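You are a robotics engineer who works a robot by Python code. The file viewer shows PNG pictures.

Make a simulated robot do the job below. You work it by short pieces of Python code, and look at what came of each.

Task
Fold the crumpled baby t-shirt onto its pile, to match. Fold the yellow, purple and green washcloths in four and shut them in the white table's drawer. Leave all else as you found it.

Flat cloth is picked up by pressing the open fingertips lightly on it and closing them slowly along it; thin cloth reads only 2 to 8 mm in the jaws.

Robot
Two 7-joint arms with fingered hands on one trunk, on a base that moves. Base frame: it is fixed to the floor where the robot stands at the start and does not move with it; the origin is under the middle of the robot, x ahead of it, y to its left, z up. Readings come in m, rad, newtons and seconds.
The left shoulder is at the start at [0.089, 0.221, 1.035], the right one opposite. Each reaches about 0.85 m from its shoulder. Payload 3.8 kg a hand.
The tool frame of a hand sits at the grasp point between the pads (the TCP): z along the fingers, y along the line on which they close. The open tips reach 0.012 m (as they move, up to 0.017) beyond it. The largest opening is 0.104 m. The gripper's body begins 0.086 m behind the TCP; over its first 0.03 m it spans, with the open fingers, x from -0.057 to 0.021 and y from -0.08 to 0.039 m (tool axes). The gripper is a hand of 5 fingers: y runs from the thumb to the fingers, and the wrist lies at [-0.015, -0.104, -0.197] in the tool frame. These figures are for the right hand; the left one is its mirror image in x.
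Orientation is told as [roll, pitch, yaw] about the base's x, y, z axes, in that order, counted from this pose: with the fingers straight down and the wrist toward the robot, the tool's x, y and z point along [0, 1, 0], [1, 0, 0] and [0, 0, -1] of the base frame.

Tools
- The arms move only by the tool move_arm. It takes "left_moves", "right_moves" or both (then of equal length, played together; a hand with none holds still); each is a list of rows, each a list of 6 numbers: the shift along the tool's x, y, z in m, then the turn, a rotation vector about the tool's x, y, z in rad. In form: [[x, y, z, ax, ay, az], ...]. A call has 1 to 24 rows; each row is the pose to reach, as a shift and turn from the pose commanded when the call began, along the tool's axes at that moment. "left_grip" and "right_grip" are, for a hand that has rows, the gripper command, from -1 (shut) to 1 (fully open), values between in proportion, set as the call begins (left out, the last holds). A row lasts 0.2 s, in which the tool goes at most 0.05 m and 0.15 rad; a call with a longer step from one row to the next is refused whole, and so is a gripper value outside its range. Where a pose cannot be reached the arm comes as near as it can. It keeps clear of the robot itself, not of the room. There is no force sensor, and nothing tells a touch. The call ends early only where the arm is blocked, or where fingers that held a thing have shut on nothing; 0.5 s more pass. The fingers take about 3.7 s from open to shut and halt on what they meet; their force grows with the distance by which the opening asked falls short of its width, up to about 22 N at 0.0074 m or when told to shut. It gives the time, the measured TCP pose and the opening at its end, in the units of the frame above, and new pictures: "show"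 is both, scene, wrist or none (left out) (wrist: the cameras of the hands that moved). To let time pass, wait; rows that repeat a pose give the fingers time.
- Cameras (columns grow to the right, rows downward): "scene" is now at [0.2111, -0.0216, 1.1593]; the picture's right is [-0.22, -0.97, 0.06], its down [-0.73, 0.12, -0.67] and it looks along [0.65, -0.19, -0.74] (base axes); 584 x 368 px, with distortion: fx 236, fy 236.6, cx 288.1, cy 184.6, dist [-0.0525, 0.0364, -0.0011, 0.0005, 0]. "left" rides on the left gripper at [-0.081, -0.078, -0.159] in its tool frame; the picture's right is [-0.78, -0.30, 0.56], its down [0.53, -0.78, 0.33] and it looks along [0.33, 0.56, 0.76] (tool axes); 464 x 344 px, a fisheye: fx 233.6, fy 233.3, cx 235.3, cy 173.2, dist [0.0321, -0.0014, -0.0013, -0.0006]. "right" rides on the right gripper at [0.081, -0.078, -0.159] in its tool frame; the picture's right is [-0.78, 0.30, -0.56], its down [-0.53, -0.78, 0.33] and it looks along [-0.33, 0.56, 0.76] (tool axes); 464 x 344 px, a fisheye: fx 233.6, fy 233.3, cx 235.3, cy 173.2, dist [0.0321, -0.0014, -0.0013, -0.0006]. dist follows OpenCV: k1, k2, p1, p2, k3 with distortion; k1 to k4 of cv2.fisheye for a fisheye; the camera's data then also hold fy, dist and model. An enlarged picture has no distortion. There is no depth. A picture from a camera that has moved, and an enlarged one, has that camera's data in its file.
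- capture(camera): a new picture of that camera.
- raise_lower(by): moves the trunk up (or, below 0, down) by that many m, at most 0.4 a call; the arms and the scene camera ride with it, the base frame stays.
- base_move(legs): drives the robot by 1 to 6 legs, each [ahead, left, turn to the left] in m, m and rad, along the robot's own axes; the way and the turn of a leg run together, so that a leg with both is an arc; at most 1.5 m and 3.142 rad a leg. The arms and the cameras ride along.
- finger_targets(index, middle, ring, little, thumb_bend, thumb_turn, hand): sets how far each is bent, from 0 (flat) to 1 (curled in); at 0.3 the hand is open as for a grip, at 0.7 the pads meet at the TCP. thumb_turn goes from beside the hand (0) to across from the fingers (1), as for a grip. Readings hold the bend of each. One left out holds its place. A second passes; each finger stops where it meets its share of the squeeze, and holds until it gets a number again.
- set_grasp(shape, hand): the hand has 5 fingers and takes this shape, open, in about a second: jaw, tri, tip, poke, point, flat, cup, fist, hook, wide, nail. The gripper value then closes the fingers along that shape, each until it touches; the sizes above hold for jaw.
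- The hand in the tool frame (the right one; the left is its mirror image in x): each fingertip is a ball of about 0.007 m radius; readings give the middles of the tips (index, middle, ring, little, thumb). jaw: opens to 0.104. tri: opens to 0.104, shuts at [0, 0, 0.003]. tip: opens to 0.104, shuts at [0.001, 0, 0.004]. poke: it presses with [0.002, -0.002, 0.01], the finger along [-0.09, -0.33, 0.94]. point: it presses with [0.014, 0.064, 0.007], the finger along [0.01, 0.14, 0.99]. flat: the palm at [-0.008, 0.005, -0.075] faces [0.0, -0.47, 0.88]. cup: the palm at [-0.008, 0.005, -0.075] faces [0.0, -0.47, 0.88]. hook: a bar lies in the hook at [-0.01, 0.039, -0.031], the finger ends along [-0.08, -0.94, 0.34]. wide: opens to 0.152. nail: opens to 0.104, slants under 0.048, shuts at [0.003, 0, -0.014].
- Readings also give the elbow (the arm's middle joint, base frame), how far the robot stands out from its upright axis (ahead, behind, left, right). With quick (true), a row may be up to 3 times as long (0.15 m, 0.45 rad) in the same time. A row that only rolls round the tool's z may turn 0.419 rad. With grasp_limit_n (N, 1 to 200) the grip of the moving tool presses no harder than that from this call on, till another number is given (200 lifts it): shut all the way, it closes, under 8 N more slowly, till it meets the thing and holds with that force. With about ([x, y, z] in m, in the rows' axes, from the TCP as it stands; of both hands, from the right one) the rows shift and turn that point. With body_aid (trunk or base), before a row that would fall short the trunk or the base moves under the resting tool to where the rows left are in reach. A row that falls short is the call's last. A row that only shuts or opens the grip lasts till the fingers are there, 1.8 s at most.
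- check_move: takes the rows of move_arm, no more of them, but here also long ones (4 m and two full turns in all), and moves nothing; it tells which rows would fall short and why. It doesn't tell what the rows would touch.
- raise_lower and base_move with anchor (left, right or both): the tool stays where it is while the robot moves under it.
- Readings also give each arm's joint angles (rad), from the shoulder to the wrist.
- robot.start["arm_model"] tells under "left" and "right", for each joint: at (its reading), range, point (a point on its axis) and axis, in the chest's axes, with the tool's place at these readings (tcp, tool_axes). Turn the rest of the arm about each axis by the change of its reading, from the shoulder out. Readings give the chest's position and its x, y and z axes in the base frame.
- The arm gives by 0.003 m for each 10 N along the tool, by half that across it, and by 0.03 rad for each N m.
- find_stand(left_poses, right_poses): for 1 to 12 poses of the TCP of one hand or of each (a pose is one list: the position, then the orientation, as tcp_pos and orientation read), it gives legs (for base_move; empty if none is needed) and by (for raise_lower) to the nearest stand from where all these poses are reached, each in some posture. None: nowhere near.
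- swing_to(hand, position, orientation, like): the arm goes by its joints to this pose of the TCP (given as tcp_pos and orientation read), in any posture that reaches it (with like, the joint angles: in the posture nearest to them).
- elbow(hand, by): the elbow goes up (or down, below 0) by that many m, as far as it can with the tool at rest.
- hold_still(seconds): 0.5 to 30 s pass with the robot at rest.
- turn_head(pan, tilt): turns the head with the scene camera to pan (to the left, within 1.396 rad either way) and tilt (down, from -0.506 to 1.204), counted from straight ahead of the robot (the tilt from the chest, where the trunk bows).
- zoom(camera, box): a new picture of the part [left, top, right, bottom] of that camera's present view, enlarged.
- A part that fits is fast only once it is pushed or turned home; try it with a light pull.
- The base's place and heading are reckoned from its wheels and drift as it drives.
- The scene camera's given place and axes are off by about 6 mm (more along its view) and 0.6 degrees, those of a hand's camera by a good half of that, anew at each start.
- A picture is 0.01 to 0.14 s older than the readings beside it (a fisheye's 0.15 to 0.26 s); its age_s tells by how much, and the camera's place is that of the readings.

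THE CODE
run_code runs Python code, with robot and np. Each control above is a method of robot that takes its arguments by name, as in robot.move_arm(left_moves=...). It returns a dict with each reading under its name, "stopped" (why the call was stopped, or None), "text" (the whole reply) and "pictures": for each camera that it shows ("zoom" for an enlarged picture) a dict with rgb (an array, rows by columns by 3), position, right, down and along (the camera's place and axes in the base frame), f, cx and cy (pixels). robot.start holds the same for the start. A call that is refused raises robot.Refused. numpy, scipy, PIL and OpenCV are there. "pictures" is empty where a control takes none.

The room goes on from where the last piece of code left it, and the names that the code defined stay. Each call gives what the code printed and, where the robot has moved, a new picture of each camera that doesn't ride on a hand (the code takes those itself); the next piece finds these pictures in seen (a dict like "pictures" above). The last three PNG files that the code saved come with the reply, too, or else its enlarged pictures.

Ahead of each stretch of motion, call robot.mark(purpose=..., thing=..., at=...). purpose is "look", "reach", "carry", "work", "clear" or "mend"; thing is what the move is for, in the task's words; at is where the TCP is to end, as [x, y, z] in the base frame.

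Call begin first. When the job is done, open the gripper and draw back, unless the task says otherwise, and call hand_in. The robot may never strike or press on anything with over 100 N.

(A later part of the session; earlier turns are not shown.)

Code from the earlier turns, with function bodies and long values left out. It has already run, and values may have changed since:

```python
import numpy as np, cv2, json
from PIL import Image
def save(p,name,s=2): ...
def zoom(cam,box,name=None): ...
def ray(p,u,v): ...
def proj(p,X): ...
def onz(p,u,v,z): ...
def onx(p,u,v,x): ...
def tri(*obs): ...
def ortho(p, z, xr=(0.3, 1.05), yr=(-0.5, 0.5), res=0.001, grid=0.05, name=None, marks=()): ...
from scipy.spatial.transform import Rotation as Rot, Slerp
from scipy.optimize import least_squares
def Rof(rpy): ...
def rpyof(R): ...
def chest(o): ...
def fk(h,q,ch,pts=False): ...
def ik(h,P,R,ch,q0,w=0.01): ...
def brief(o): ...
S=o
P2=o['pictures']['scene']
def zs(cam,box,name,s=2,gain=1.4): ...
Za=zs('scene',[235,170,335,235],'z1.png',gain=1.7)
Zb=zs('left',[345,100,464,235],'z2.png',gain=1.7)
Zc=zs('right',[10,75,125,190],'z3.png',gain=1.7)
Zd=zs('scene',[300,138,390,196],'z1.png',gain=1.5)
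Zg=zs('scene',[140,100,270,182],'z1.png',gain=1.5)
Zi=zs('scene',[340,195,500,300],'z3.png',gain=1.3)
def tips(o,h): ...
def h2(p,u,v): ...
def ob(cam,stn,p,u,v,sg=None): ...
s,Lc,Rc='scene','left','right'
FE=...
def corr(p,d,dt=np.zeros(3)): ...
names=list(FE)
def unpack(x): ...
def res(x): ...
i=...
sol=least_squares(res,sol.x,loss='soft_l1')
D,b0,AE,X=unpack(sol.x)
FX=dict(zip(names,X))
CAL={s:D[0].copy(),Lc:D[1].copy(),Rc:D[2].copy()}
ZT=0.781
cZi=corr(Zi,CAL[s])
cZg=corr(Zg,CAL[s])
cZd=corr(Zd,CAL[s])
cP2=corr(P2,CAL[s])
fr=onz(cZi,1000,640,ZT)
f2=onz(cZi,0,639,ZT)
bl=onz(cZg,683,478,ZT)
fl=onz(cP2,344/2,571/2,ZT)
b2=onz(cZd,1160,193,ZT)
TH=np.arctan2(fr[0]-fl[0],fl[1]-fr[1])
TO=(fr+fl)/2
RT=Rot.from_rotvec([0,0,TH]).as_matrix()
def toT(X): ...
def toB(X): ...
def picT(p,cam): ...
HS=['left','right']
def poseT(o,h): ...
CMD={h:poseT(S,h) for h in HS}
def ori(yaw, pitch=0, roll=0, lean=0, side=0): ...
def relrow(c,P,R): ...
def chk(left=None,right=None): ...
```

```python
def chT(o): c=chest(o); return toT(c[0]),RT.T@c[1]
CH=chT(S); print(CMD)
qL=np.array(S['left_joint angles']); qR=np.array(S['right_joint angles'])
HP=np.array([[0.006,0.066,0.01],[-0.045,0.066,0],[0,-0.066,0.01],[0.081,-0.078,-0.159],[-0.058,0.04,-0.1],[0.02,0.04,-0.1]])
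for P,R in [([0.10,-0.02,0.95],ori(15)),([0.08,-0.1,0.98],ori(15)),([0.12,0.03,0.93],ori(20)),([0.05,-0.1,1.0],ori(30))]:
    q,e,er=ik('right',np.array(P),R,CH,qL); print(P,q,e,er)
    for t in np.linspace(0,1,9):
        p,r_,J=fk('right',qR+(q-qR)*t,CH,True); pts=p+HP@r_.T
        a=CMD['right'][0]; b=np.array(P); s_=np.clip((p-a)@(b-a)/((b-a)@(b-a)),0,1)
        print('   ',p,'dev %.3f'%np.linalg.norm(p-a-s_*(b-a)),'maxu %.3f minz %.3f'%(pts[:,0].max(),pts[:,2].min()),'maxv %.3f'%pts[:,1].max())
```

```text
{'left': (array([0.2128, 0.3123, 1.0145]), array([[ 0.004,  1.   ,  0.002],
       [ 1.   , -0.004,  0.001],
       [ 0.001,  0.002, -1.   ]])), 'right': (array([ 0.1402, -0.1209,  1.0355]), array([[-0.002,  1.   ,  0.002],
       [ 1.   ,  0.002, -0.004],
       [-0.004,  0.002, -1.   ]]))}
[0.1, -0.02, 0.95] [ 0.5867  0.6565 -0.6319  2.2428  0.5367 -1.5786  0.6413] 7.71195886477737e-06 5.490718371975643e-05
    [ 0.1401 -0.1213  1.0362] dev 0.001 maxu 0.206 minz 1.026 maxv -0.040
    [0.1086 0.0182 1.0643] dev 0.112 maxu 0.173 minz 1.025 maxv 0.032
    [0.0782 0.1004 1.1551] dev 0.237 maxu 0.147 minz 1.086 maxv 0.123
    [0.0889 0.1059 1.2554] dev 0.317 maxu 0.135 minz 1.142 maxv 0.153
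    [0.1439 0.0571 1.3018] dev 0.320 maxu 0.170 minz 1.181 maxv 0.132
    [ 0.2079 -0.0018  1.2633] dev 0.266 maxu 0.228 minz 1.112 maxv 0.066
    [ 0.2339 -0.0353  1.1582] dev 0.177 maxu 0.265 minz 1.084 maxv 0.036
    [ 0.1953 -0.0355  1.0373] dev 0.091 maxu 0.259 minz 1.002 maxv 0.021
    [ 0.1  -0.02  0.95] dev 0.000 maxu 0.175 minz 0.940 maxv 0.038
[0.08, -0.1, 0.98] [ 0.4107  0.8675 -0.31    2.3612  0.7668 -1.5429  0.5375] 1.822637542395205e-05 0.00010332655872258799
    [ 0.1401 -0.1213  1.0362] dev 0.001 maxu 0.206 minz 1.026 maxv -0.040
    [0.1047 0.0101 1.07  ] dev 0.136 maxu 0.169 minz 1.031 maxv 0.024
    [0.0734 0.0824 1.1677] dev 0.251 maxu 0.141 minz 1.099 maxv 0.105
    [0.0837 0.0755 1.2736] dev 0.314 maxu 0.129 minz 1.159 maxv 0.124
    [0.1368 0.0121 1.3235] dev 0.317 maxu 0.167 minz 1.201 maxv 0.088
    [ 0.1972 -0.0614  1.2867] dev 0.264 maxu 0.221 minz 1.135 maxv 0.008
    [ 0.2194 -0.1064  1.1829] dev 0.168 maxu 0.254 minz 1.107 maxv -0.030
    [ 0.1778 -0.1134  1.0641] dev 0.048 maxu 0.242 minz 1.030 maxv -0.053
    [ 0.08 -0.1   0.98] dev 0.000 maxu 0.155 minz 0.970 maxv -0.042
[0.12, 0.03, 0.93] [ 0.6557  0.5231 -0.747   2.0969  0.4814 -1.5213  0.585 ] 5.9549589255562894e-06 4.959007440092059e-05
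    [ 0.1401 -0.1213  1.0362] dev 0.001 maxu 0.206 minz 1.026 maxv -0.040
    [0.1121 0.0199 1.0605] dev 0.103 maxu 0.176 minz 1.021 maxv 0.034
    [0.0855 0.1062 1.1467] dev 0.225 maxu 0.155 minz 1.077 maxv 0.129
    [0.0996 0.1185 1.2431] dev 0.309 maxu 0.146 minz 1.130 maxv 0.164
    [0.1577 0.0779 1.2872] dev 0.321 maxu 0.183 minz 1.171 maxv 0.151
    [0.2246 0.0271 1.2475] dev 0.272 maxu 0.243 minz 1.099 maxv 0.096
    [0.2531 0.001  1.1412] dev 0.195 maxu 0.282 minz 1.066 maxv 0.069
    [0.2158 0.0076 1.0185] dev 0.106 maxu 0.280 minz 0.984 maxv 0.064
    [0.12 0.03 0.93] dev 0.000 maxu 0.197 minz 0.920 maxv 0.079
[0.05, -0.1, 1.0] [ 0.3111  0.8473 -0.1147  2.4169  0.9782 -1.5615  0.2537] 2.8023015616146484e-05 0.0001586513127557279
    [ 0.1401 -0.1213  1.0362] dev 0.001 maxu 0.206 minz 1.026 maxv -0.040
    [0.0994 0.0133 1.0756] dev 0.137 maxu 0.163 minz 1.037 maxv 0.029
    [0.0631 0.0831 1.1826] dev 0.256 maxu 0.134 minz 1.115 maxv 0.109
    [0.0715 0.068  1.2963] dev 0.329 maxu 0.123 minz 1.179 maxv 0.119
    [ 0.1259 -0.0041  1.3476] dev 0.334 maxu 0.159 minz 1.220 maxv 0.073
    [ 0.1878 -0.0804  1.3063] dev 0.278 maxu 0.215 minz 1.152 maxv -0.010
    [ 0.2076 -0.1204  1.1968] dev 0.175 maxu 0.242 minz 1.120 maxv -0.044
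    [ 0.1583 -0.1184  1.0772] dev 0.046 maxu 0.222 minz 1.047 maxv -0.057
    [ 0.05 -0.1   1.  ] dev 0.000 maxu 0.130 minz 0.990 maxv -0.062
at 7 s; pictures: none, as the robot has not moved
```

```python
tZa=picT(Za,s); tZb=picT(Zb,Lc); tZc=picT(Zc,Rc)
print('body notch',tri((tZa,556,567),(tZb,632,590),(tZc,482,628)))
print('body corner',tri((tZa,596,590),(tZb,681,586),(tZc,503,657)))
print('hem B1',tri((tZa,955,407),(tZb,843,240),(tZc,886,684)))
print('hem B2',tri((tZa,912,585),(tZc,778,762)))
print('hem ridge',tri((tZa,765,412),(tZb,682,355),(tZc,742,612)))
print('far cuff low',tri((tZa,340,155),(tZb,60,360),(tZc,630,278)))
a=ortho(tZa,0.787,xr=(0.1,0.4),yr=(-0.03,0.25),res=0.0005,grid=0.02)
b=ortho(tZb,0.787,xr=(0.1,0.4),yr=(-0.03,0.25),res=0.0005,grid=0.02)
c=ortho(tZc,0.787,xr=(0.1,0.4),yr=(-0.03,0.25),res=0.0005,grid=0.02)
Image.fromarray(np.hstack([a,b,c])).save('o0.png')
```

```text
body notch (array([0.168 , 0.1016, 0.8086]), array([0.0008, 0.0007, 0.0005]))
body corner (array([0.1641, 0.0925, 0.8052]), array([0.0005, 0.0011, 0.0007]))
hem B1 (array([0.2256, 0.0007, 0.7955]), array([0.0015, 0.0011, 0.0024]))
hem B2 (array([0.1807, 0.0145, 0.7824]), array([0.0008, 0.0008]))
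hem ridge (array([0.2152, 0.051 , 0.8083]), array([0.0002, 0.0005, 0.0003]))
far cuff low (array([0.3188, 0.1646, 0.7937]), array([0.0007, 0.0006, 0.0002]))
at 7 s; pictures: o0.png
```

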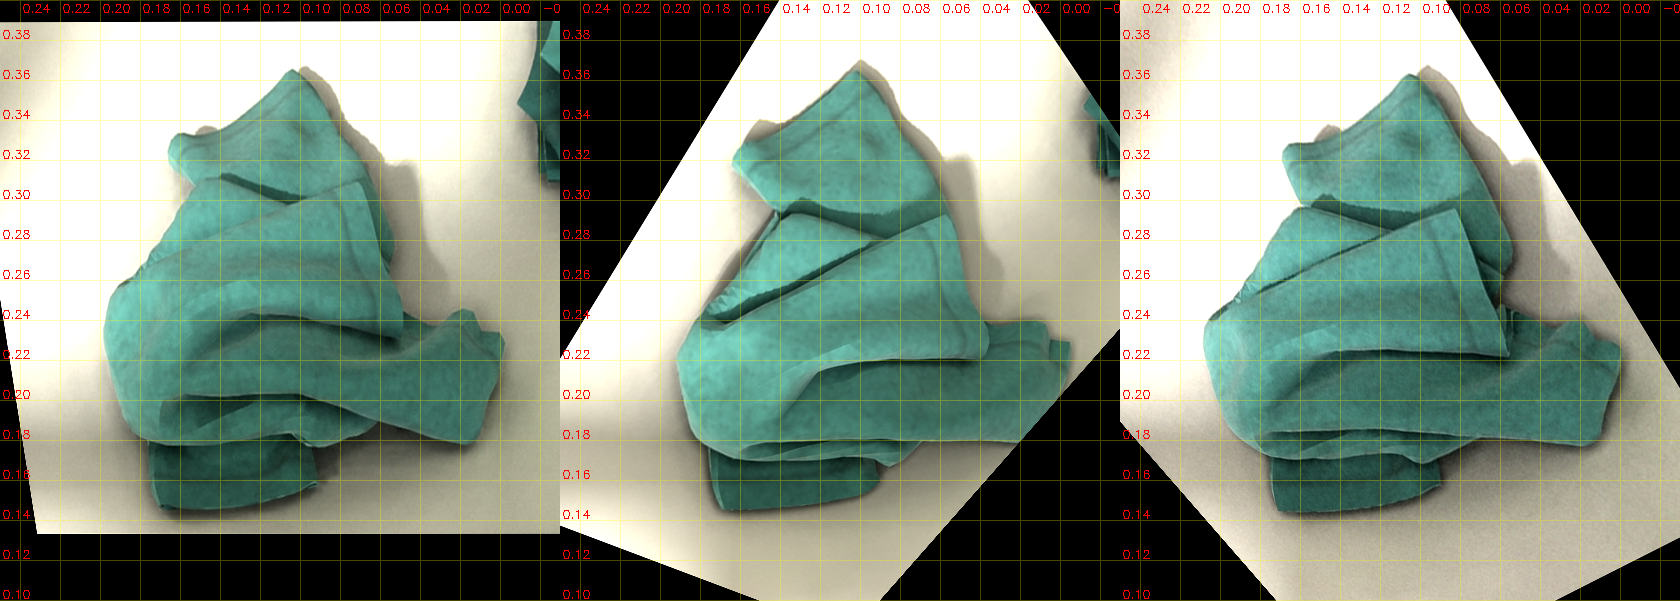

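```python
from scipy.interpolate import PchipInterpolator
def g_of(w): return float(np.clip(w/0.052-1,-1,1))
LAST={'o':S}
def sync(o,hs=HS):
    for h in hs: CMD[h]=poseT(o,h)
def plan(way,step=0.045,astep=0.135,ease=True):
    # way: {hand:[(P,R),...]} equal lengths
    hs=list(way); n=len(way[hs[0]]); K={}
    for h in hs:
        P=[CMD[h][0]]; R=[CMD[h][1]]
        for w in way[h]:
            P.append(np.array(w[0],float) if w[0] is not None else P[-1]); R.append(w[1] if w[1] is not None else R[-1])
        K[h]=(np.array(P),R)
    seg=[max(max(np.linalg.norm(K[h][0][i+1]-K[h][0][i])/step,Rot.from_matrix(K[h][1][i].T@K[h][1][i+1]).magnitude()/astep) for h in hs)+1e-3 for i in range(n)]
    t=np.r_[0,np.cumsum(seg)]
    F={h:(PchipInterpolator(t,K[h][0]),Slerp(t,Rot.from_matrix(np.array(K[h][1])))) for h in hs}
    tt=np.linspace(0,t[-1],400)
    ds=np.max([np.maximum(np.linalg.norm(np.diff(F[h][0](tt),axis=0),axis=1)/step,(F[h][1](tt[:-1]).inv()*F[h][1](tt[1:])).magnitude()/astep) for h in hs],0)+1e-9
    sc=np.r_[0,np.cumsum(ds)]; L=sc[-1]
    if ease and L>2.5:
        m=int(np.ceil(L-1.0)); inc=np.r_[0.5,np.ones(m),0.5]
    else: inc=np.ones(max(1,int(np.ceil(L-1e-3))))
    ss=np.cumsum(inc)/inc.sum()*L; ts=np.clip(np.interp(ss,sc,tt),0,t[-1]); ts[-1]=t[-1]
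    return {h:[(F[h][0](x),F[h][1](x).as_matrix()) for x in ts] for h in hs}
def rep(o,hs=HS):
    for h in hs:
        P,R=poseT(o,h)
        print(' ',h,'T',P,'rpy',np.degrees(rpyof(R)).round(1),'err mm',((P-CMD[h][0])*1000).round(1),'deg %.1f'%np.degrees(Rot.from_matrix(R@CMD[h][1].T).magnitude()),'open',o[h+'_opening'])
def play(rows,grip={},show=None,quiet=False,**kw):
    hs=list(rows); n=len(rows[hs[0]]); i=0
    while i<n:
        j=min(n,i+24); a=dict(kw)
        for h in hs:
            a[h+'_moves']=[[float(x) for x in relrow(CMD[h],*w)] for w in rows[h][i:j]]
            if i==0 and h in grip: a[h+'_grip']=g_of(grip[h])
        if j==n and show: a['show']=show
        o=robot.move_arm(**a); LAST['o']=o
        for h in hs: CMD[h]=rows[h][j-1]
        if o['stopped']:
            print('STOPPED',o['stopped']); rep(o,hs); print(o['text'][:600]); sync(o,hs); raise RuntimeError('stopped')
        i=j
    if not quiet: print('t',o['time_s'],'rows',n); rep(o,hs)
    return o
def go(left=None,right=None,lg=None,rg=None,step=0.045,astep=0.135,ease=True,dry=False,hold=0,**kw):
    way={h:w for h,w in (('left',left),('right',right)) if w}
    rows=plan(way,step,astep,ease)
    for h in rows: rows[h]+= [rows[h][-1]]*hold
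    if dry:
        n=len(rows[list(rows)[0]]); idx=np.unique(np.linspace(0,n-1,min(n,24)).round().astype(int))
        t=chk(**{h:[rows[h][i] for i in idx] for h in rows}); print(n,'rows:',[x for x in t.split('\n') if 'fingertips' not in x]); return rows
    return play(rows,{h:g for h,g in (('left',lg),('right',rg)) if g is not None},**kw)
def mark(p,thing,at): robot.mark(purpose=p,thing=thing,at=[float(x) for x in toB(at)])
def tipsT(o,h): return toT(tips(o,h))
def cam(c): return picT(robot.capture(camera=c)['pictures'][c],c)
def zT(c,box,name=None,s_=2,gain=1.3): return picT(zs(c,[int(x) for x in box],name or 'tmp.png',s_,gain),c)
def zat(c,P,r=0.08,name=None,gain=1.3,s_=2):
    p=cam(c); uv=proj(p,P)[0]; d=np.linalg.norm(np.array(P)-p['position']); k=p['f']*r/d
    H,W=p['rgb'].shape[:2]; kx=k*(1.58 if c=='scene' else 1)
    return zT(c,[max(0,uv[0]-kx),max(0,uv[1]-k),min(W,uv[0]+kx),min(H,uv[1]+k)],name,s_,gain)
P=np.array([0.10,-0.04,0.95]); R=ori(15)
q,e,er=ik('right',P,R,CH,qL)
mark('reach','baby t-shirt',P)
try:
    o=robot.swing_to(hand='right',position=list(toB(P)),orientation=list(rpyof(RT@R)),like=list(q)); LAST['o']=o
    CMD['right']=(P,R); brief(o); rep(o)
except robot.Refused as e: print('refused',e)
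```

```text
t 11.5 stopped None
  left [0.6119, 0.3219, 1.0147] [0.001, -0.002, 0.258] open 0.1036 q [0.805, 0.689, -0.445, 1.888, 0.644, -1.614, 0.541]
  right [0.5945, -0.0477, 0.9495] [0.002, -0.002, 0.522] open 0.1037 q [0.543, 0.707, -0.569, 2.26, 0.574, -1.55, 0.611]
  base [0.1371, -0.0391, 0.25] chest [0.1306, -0.0396, 1.2054] [0.9645, 0.2499, -0.086] trunk [-0.277, 0.179]
  left T [0.2127 0.3125 1.0147] rpy [ 0.1 -0.1 -0.2] err mm [-0.1  0.1  0.2] deg 0.0 open 0.1036
  right T [ 0.1001 -0.04    0.9495] rpy [ 0.1 -0.1 14.9] err mm [ 0.1 -0.  -0.5] deg 0.2 open 0.1037
at 12 s; pictures: scene
```

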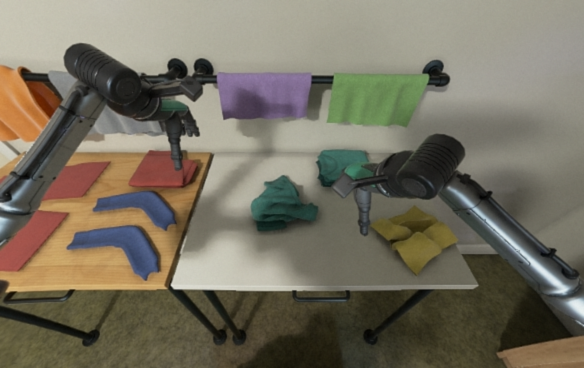

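```python
G=np.array([0.345,0.108,0.796]); RG=ori(-15)
mark('reach','baby t-shirt',G)
o=go(left=[([0.29,0.17,0.89],ori(-10)),(G+[0,0,0.028],RG)],lg=0.045,step=0.03)
print(o['left_fingertips'],o['left_bend']); print(tipsT(o,'left'))
def ovl(z,pts,name,rad=0.007,col=(255,0,0)):
    im=z['rgb'].copy()
    for X in np.atleast_2d(pts):
        a,b=proj(z,X)[0]; cv2.circle(im,(int(a),int(b)),max(2,int(z['f']*rad/((X-z['position'])@z['along']))),col,1)
    Image.fromarray(im).save(name)
z=zat('left',G,0.08,'z1.png'); tp=tipsT(o,'left'); ovl(z,np.r_[tp,tp[[0,1,4]]-[0,0,0.028]],'z1.png')
z=zat('right',G,0.08,'z2.png'); ovl(z,np.r_[tp,tp[[0,1,4]]-[0,0,0.028]],'z2.png')
```

```text
t 14.4 rows 12
  left T [0.3444 0.1079 0.8239] rpy [  0.2   0.1 -15. ] err mm [-0.6 -0.1 -0.1] deg 0.3 open 0.0447
[[-0.0056, 0.0296, 0.0041], [0.0105, 0.0308, 0.0036], [0.0275, 0.0297, -0.0003], [0.0421, 0.0313, -0.0126], [-0.0004, -0.0297, 0.0028]] [0.53, 0.52, 0.53, 0.52, 0.53, 1.0]
[[0.3715 0.0948 0.8197]
 [0.3769 0.11   0.8203]
 [0.3802 0.1267 0.8243]
 [0.3855 0.1404 0.8366]
 [0.3156 0.1152 0.8212]]
at 14 s; pictures: scene, z1.png, z2.png
```

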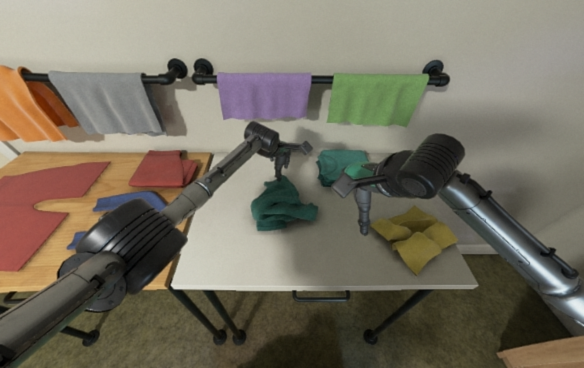

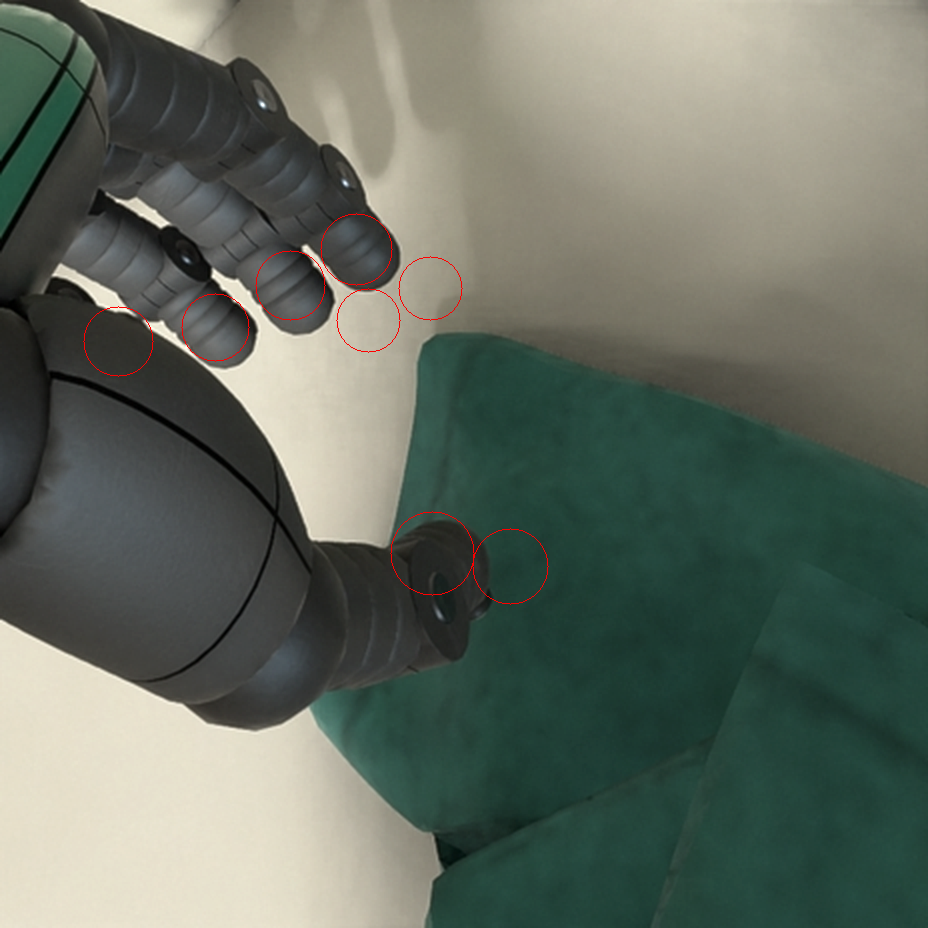

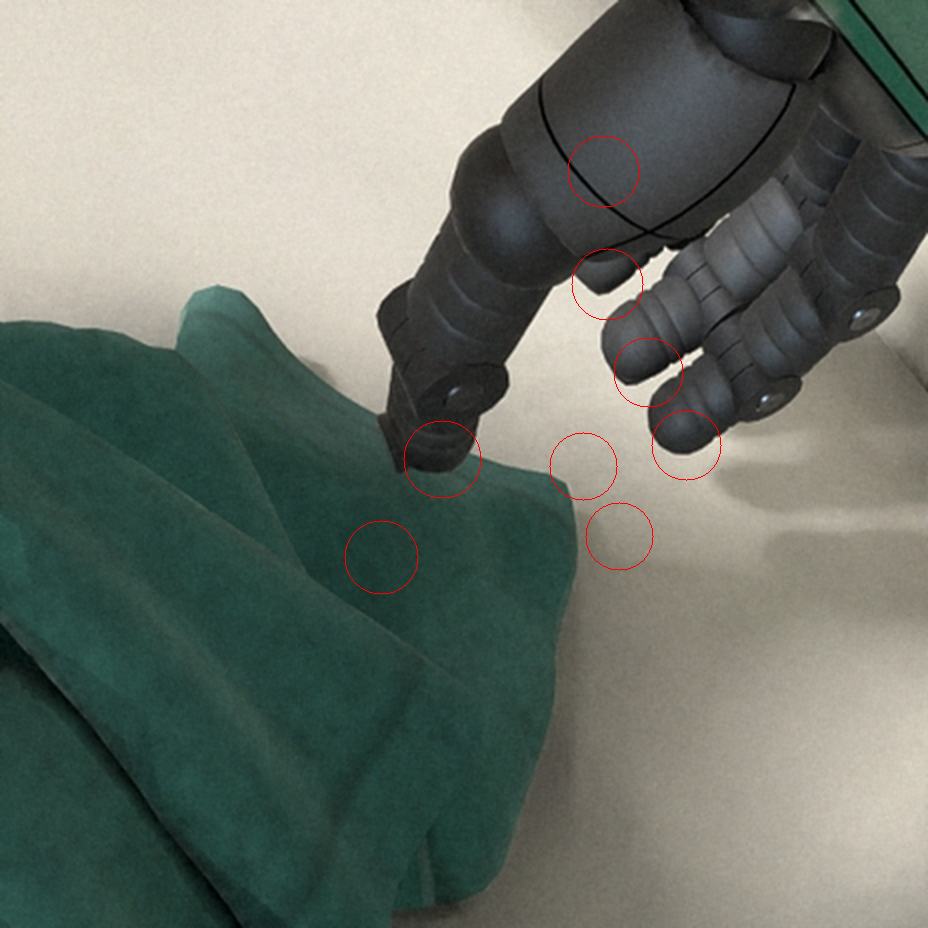

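```python
G=np.array([0.344,0.108,0.790])
o=go(left=[(G,RG)],step=0.012)
print(o['left_fingertips'],o['left_bend']); print(tipsT(o,'left'))
z=zat('left',G,0.06,'z1.png'); tp=tipsT(o,'left')
z=zat('right',G,0.06,'z2.png'); ovl(z,tp,'z2.png')
```

```text
t 15.6 rows 4
  left T [0.344  0.107  0.7965] rpy [  0.2   0.  -15. ] err mm [-0.  -1.   6.5] deg 0.2 open 0.0455
[[-0.0056, 0.0296, 0.0041], [0.0105, 0.0308, 0.0036], [0.0275, 0.0297, -0.0003], [0.0421, 0.0313, -0.0126], [0.0008, -0.0306, 0.0024]] [0.53, 0.52, 0.53, 0.52, 0.51, 1.0]
[[0.3711 0.094  0.7924]
 [0.3764 0.1092 0.7929]
 [0.3798 0.1259 0.7969]
 [0.3851 0.1396 0.8093]
 [0.3146 0.1158 0.7941]]
at 16 s; pictures: scene, z1.png, z2.png
```

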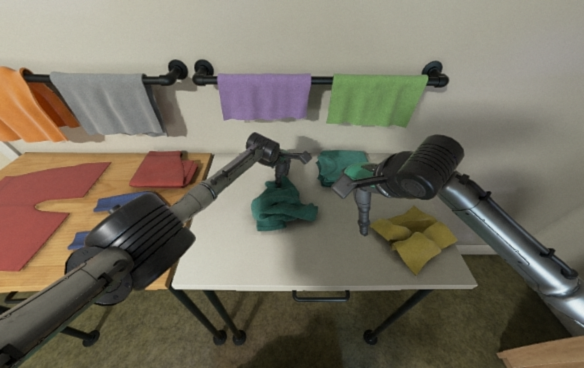

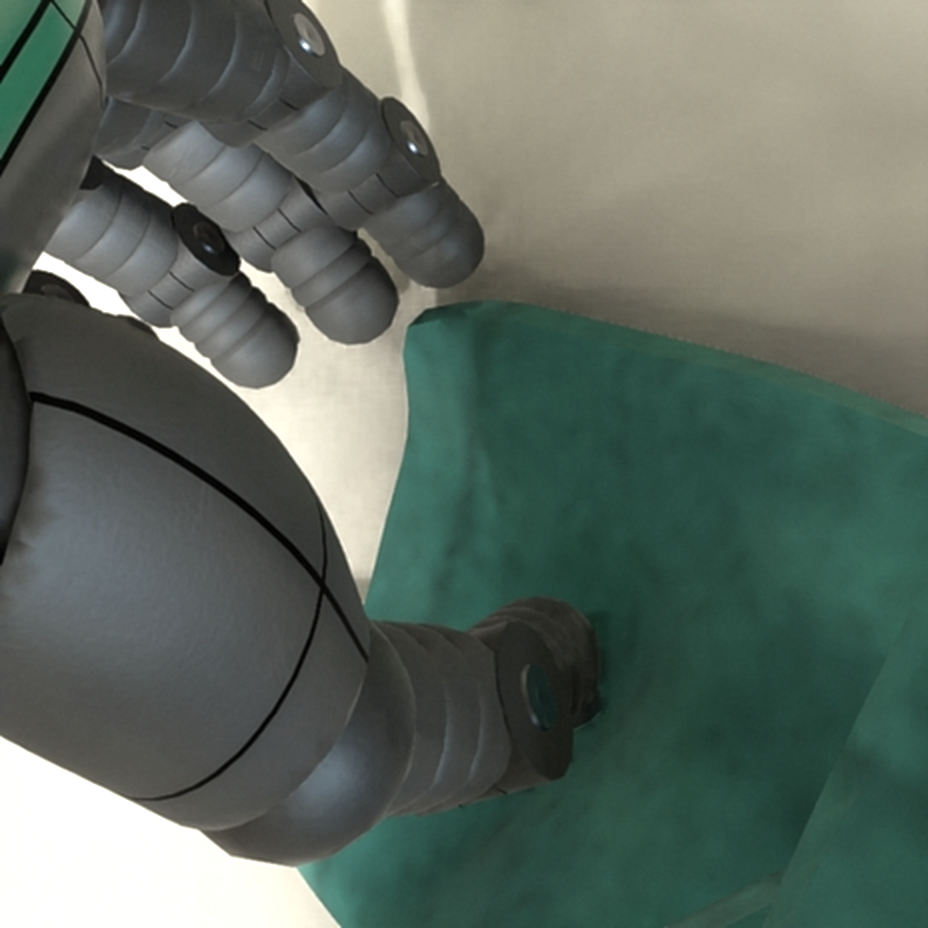

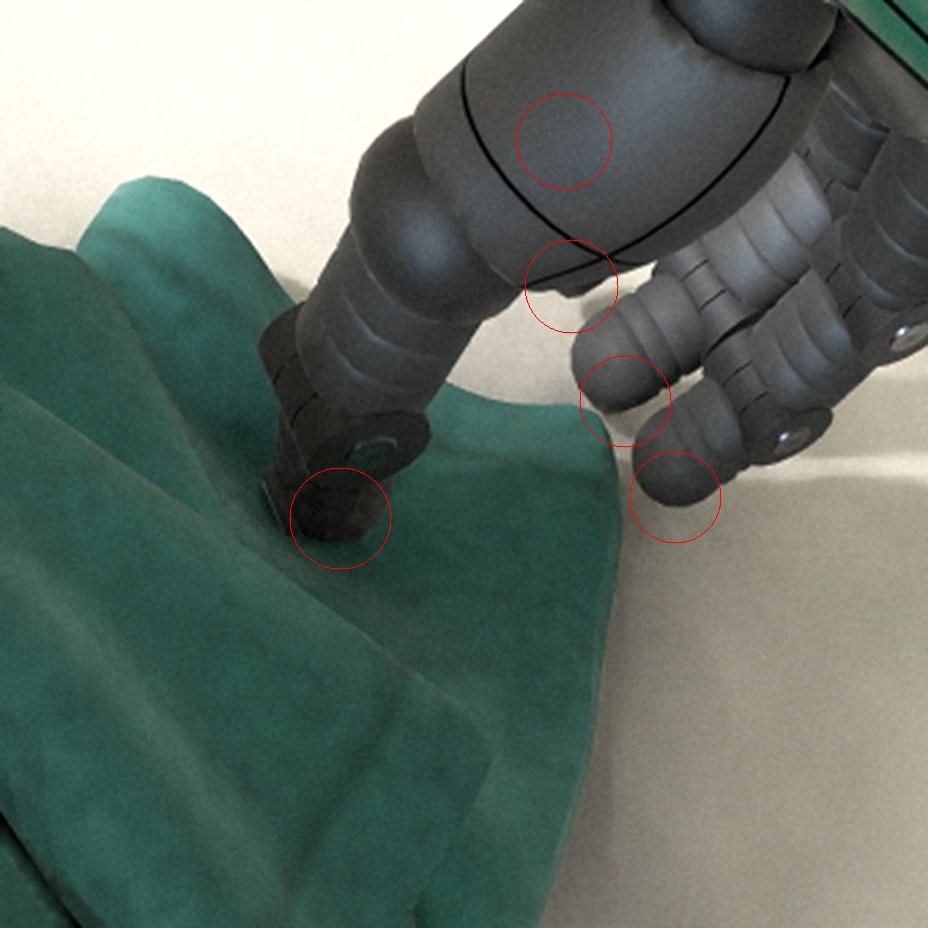

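```python
G=np.array([0.344,0.108,0.794])
o=go(left=[(G,RG)],lg=0.0,hold=6)
print(o['left_fingertips'],o['left_bend']); print(tipsT(o,'left'))
z=zat('left',G,0.06,'z1.png'); tp=tipsT(o,'left')
z=zat('right',G,0.06,'z2.png')
```

```text
t 17.5 rows 7
  left T [0.3432 0.1073 0.798 ] rpy [  0.1   0.1 -14.9] err mm [-0.8 -0.7  4. ] deg 0.2 open 0.0
[[-0.0061, 0.0012, 0.0037], [0.0109, 0.0026, 0.0039], [0.028, 0.0031, 0.0011], [0.0432, 0.0054, -0.0123], [0.0015, -0.017, 0.004]] [0.71, 0.71, 0.71, 0.71, 0.68, 1.0]
[[0.3428 0.1011 0.7943]
 [0.3485 0.1171 0.7941]
 [0.3534 0.1335 0.7969]
 [0.3595 0.1476 0.8104]
 [0.3271 0.1131 0.794 ]]
at 18 s; pictures: scene, z1.png, z2.png
```

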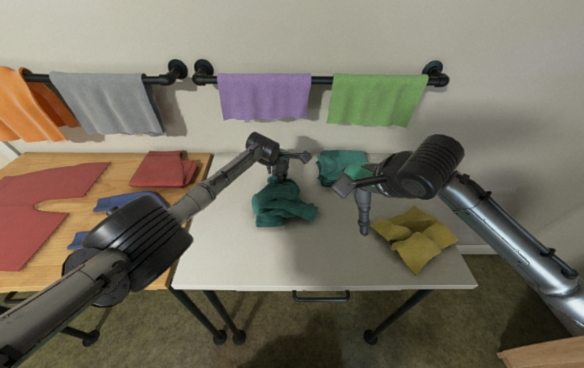

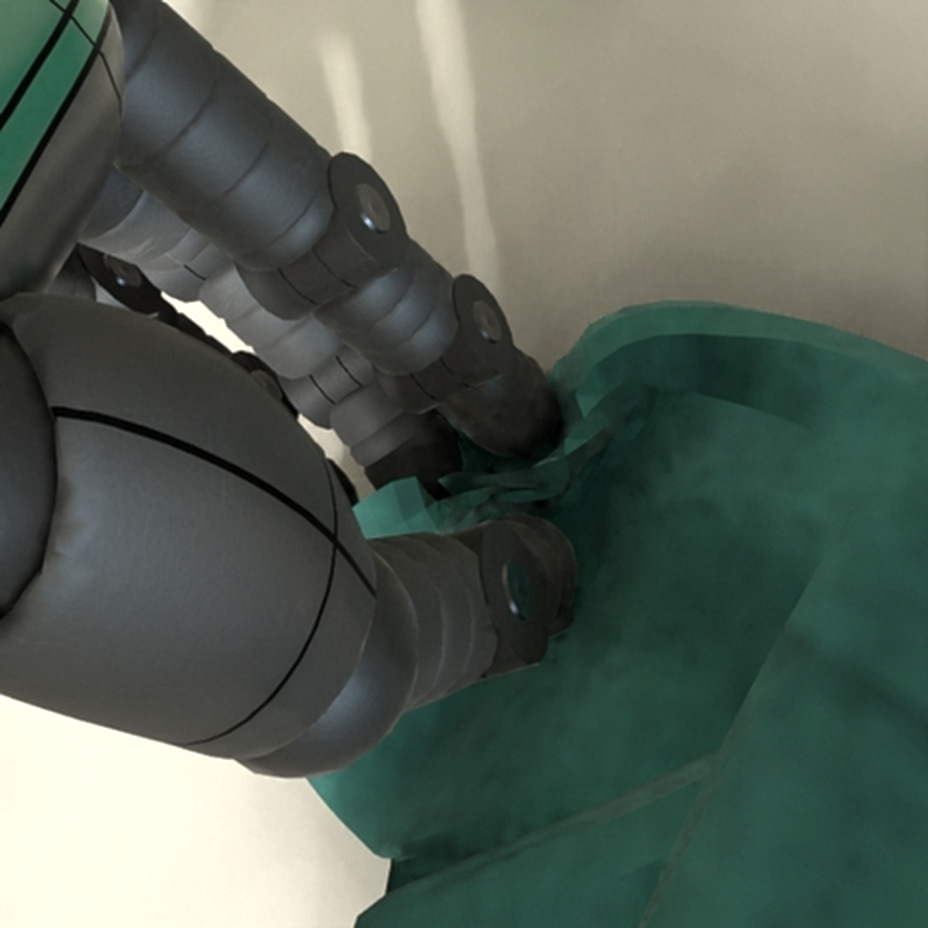

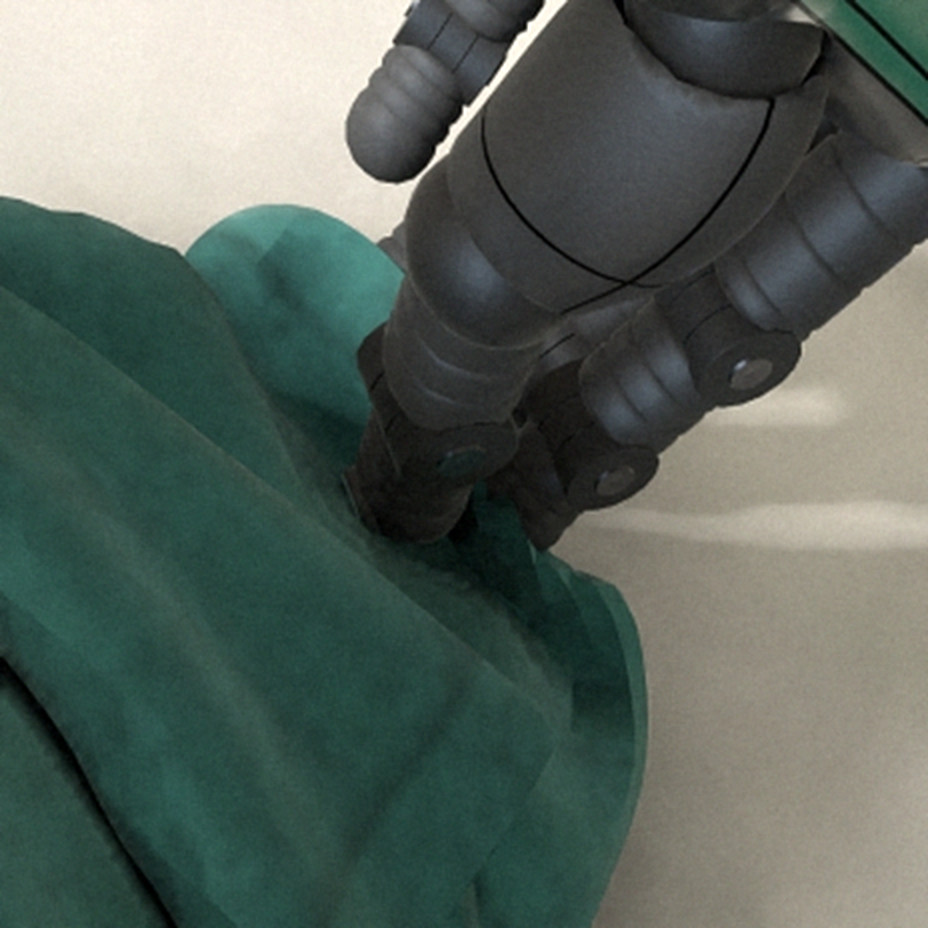

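```python
mark('work','baby t-shirt',[0.27,0.22,1.0])
o=go(left=[([0.343,0.108,0.815],RG),([0.325,0.125,0.88],RG)],step=0.02)
print(o['left_fingertips'],o['left_bend'])
z=zat('left',CMD['left'][0],0.08,'z1.png')
z=zat('right',[0.25,0.1,0.83],0.15,'z2.png')
```

```text
t 19.8 rows 6
  left T [0.3247 0.1255 0.8796] rpy [  0.2   0.  -14.9] err mm [-0.3  0.5 -0.4] deg 0.3 open 0.0
[[-0.0065, 0.001, 0.0048], [0.0093, -0.0012, 0.003], [0.0272, 0.0005, 0.0013], [0.0431, 0.0026, -0.0122], [0.0014, -0.012, 0.0031]] [0.71, 0.72, 0.72, 0.72, 0.68, 1.0]
at 20 s; pictures: scene, z1.png, z2.png
```

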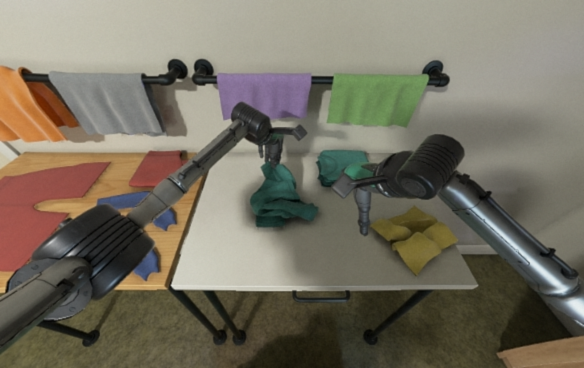

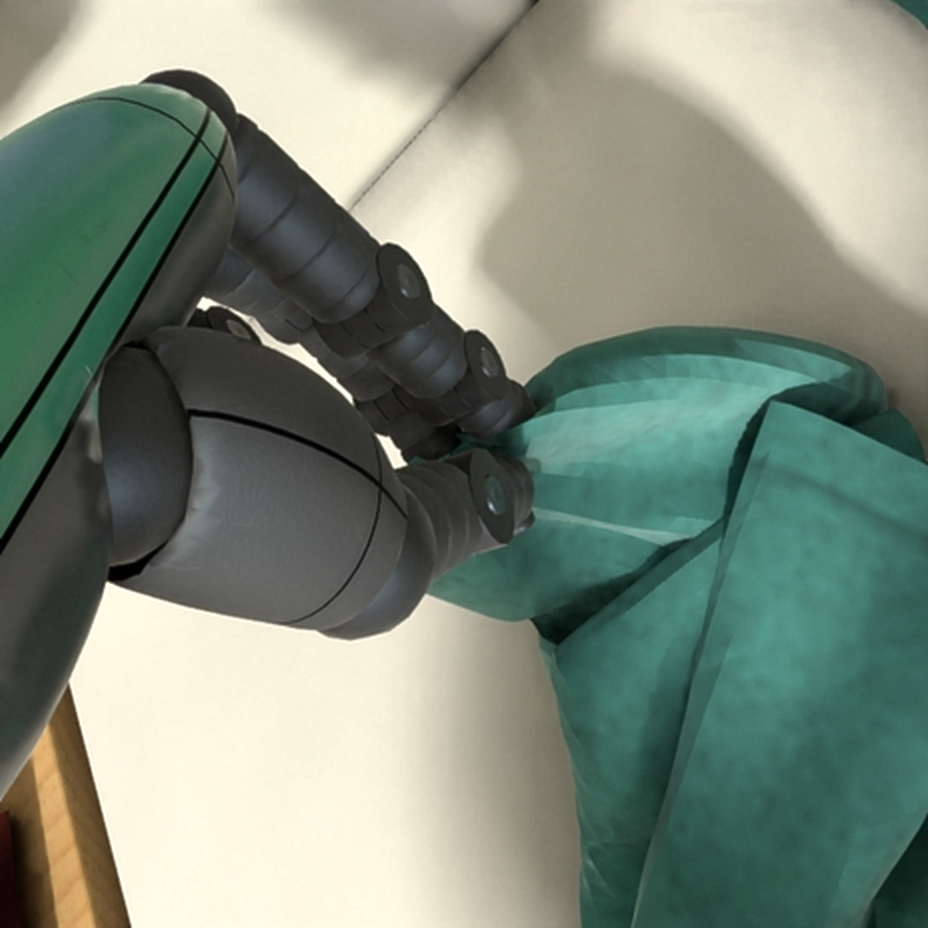

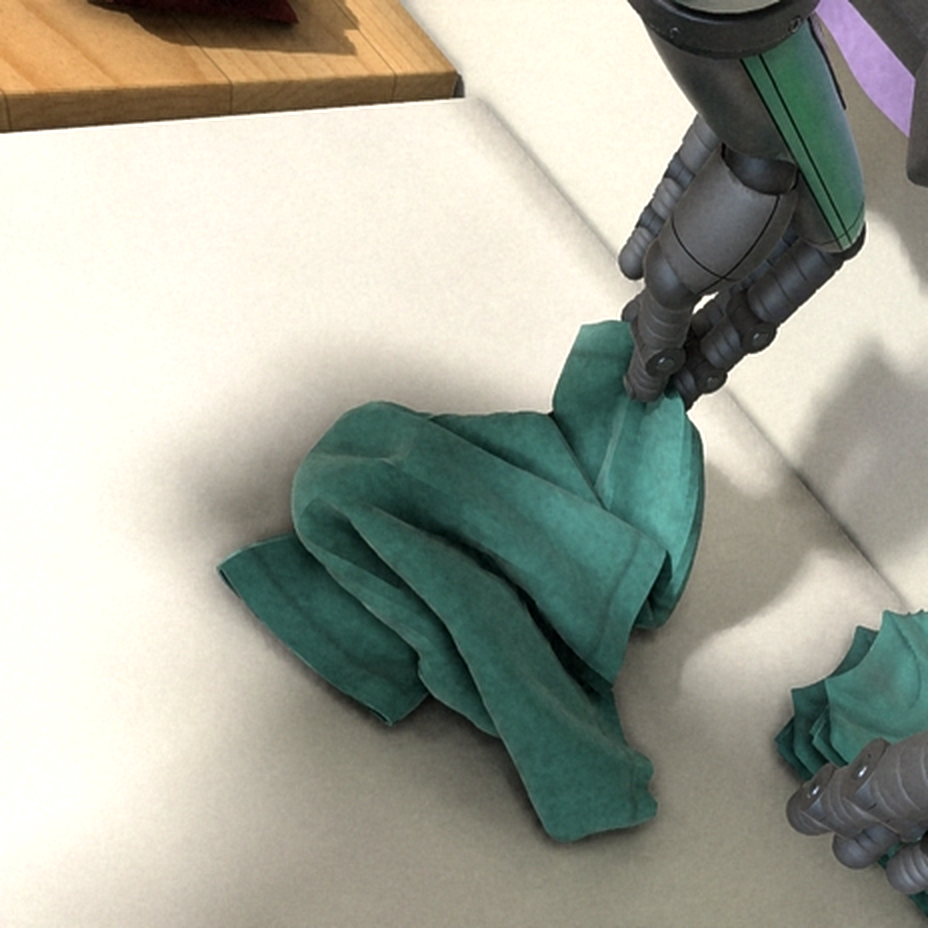

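```python
mark('work','baby t-shirt',[0.26,0.14,1.08])
o=go(left=[([0.28,0.13,0.97],ori(-20,lean=5)),([0.26,0.14,1.08],ori(-25,lean=15))],step=0.035)
print(o['left_fingertips'],o['left_bend'])
z1=zat('scene',[0.22,0.12,0.92],0.2,'z1.png')
z2=zat('right',[0.22,0.12,0.9],0.2,'z2.png')
z3=zat('left',[0.22,0.12,0.9],0.18,'z3.png')
```

```text
t 22.7 rows 8
  left T [0.2601 0.1399 1.0793] rpy [  6.5 -13.5 -25.6] err mm [ 0.1 -0.1 -0.7] deg 0.2 open 0.0
[[-0.0065, 0.001, 0.0048], [0.0093, -0.0012, 0.003], [0.0272, 0.0005, 0.0013], [0.0431, 0.0026, -0.0122], [0.0014, -0.012, 0.0031]] [0.7, 0.72, 0.72, 0.72, 0.68, 1.0]
at 24 s; pictures: scene, z1.png, z2.png, z3.png
```

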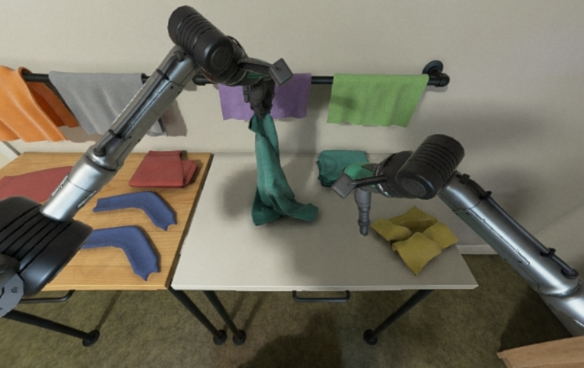

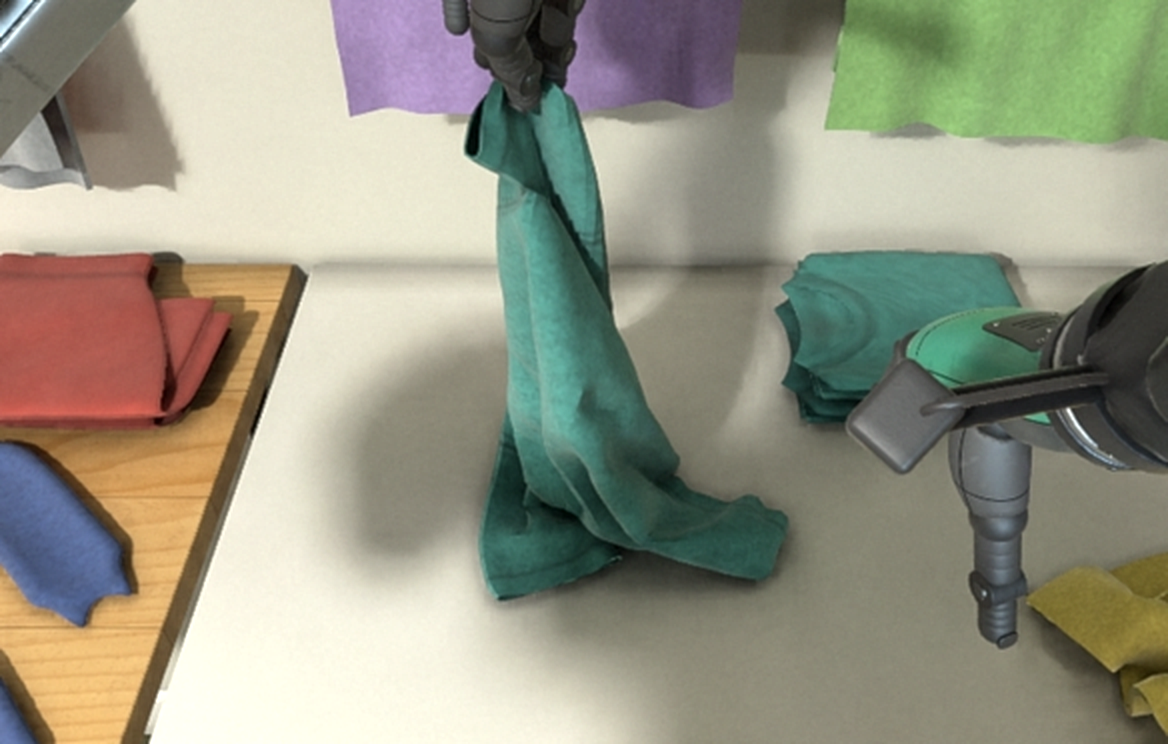

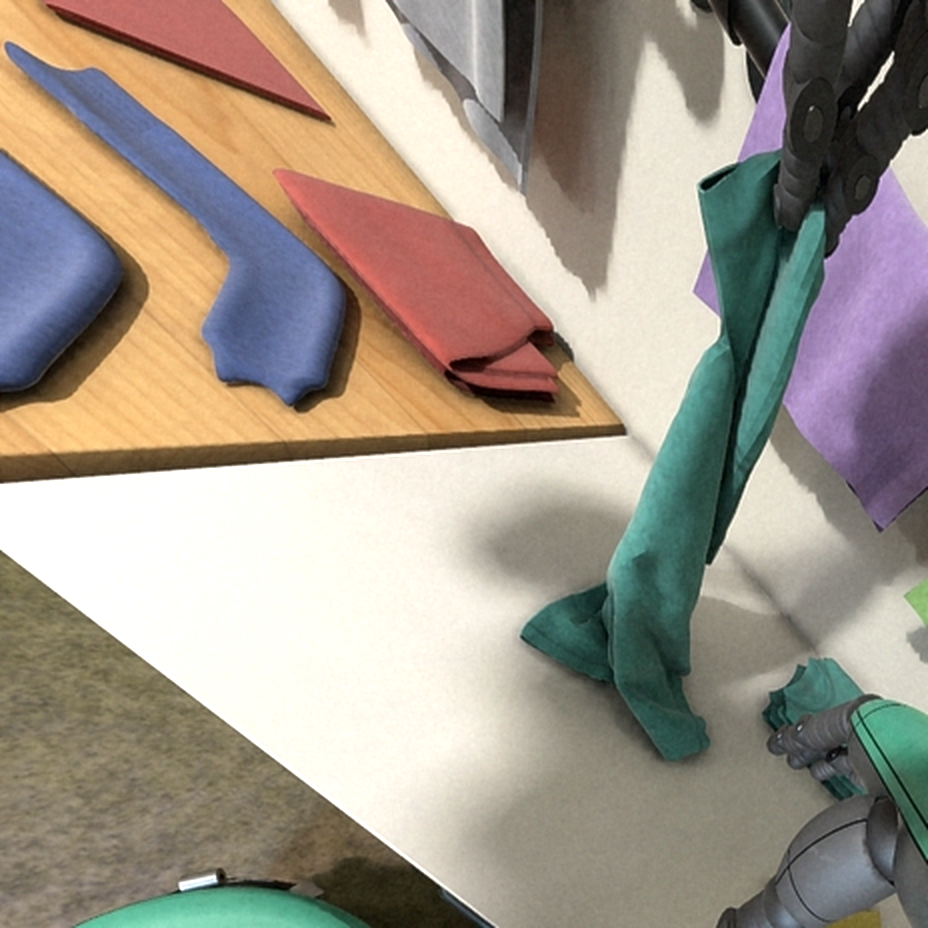

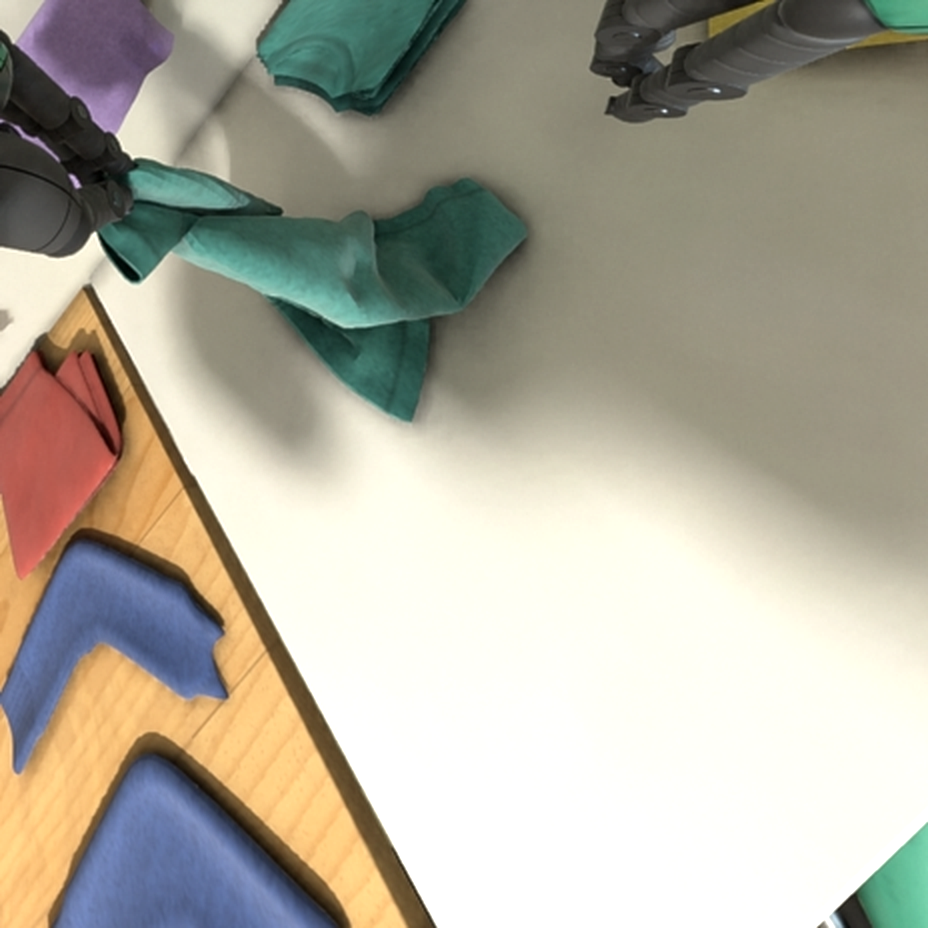

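```python
mark('work','baby t-shirt',[0.22,0.24,1.22])
W=[([0.24,0.17,1.18],ori(-30,lean=30)),([0.22,0.24,1.22],ori(-35,lean=35))]
go(left=W,dry=True)
o=go(left=W,step=0.04)
z1=zat('scene',[0.22,0.22,0.97],0.24,'z1.png')
z2=zat('right',[0.22,0.22,0.9],0.2,'z2.png')
z3=zat('left',[0.22,0.22,0.95],0.16,'z3.png')
```

```text
6 rows: ['every row is in reach']
t 25.7 rows 6
  left T [0.2199 0.2391 1.22  ] rpy [ 21.7 -28.1 -40.6] err mm [-0.1 -0.9  0. ] deg 0.2 open 0.0
at 27 s; pictures: scene, z1.png, z2.png, z3.png
```

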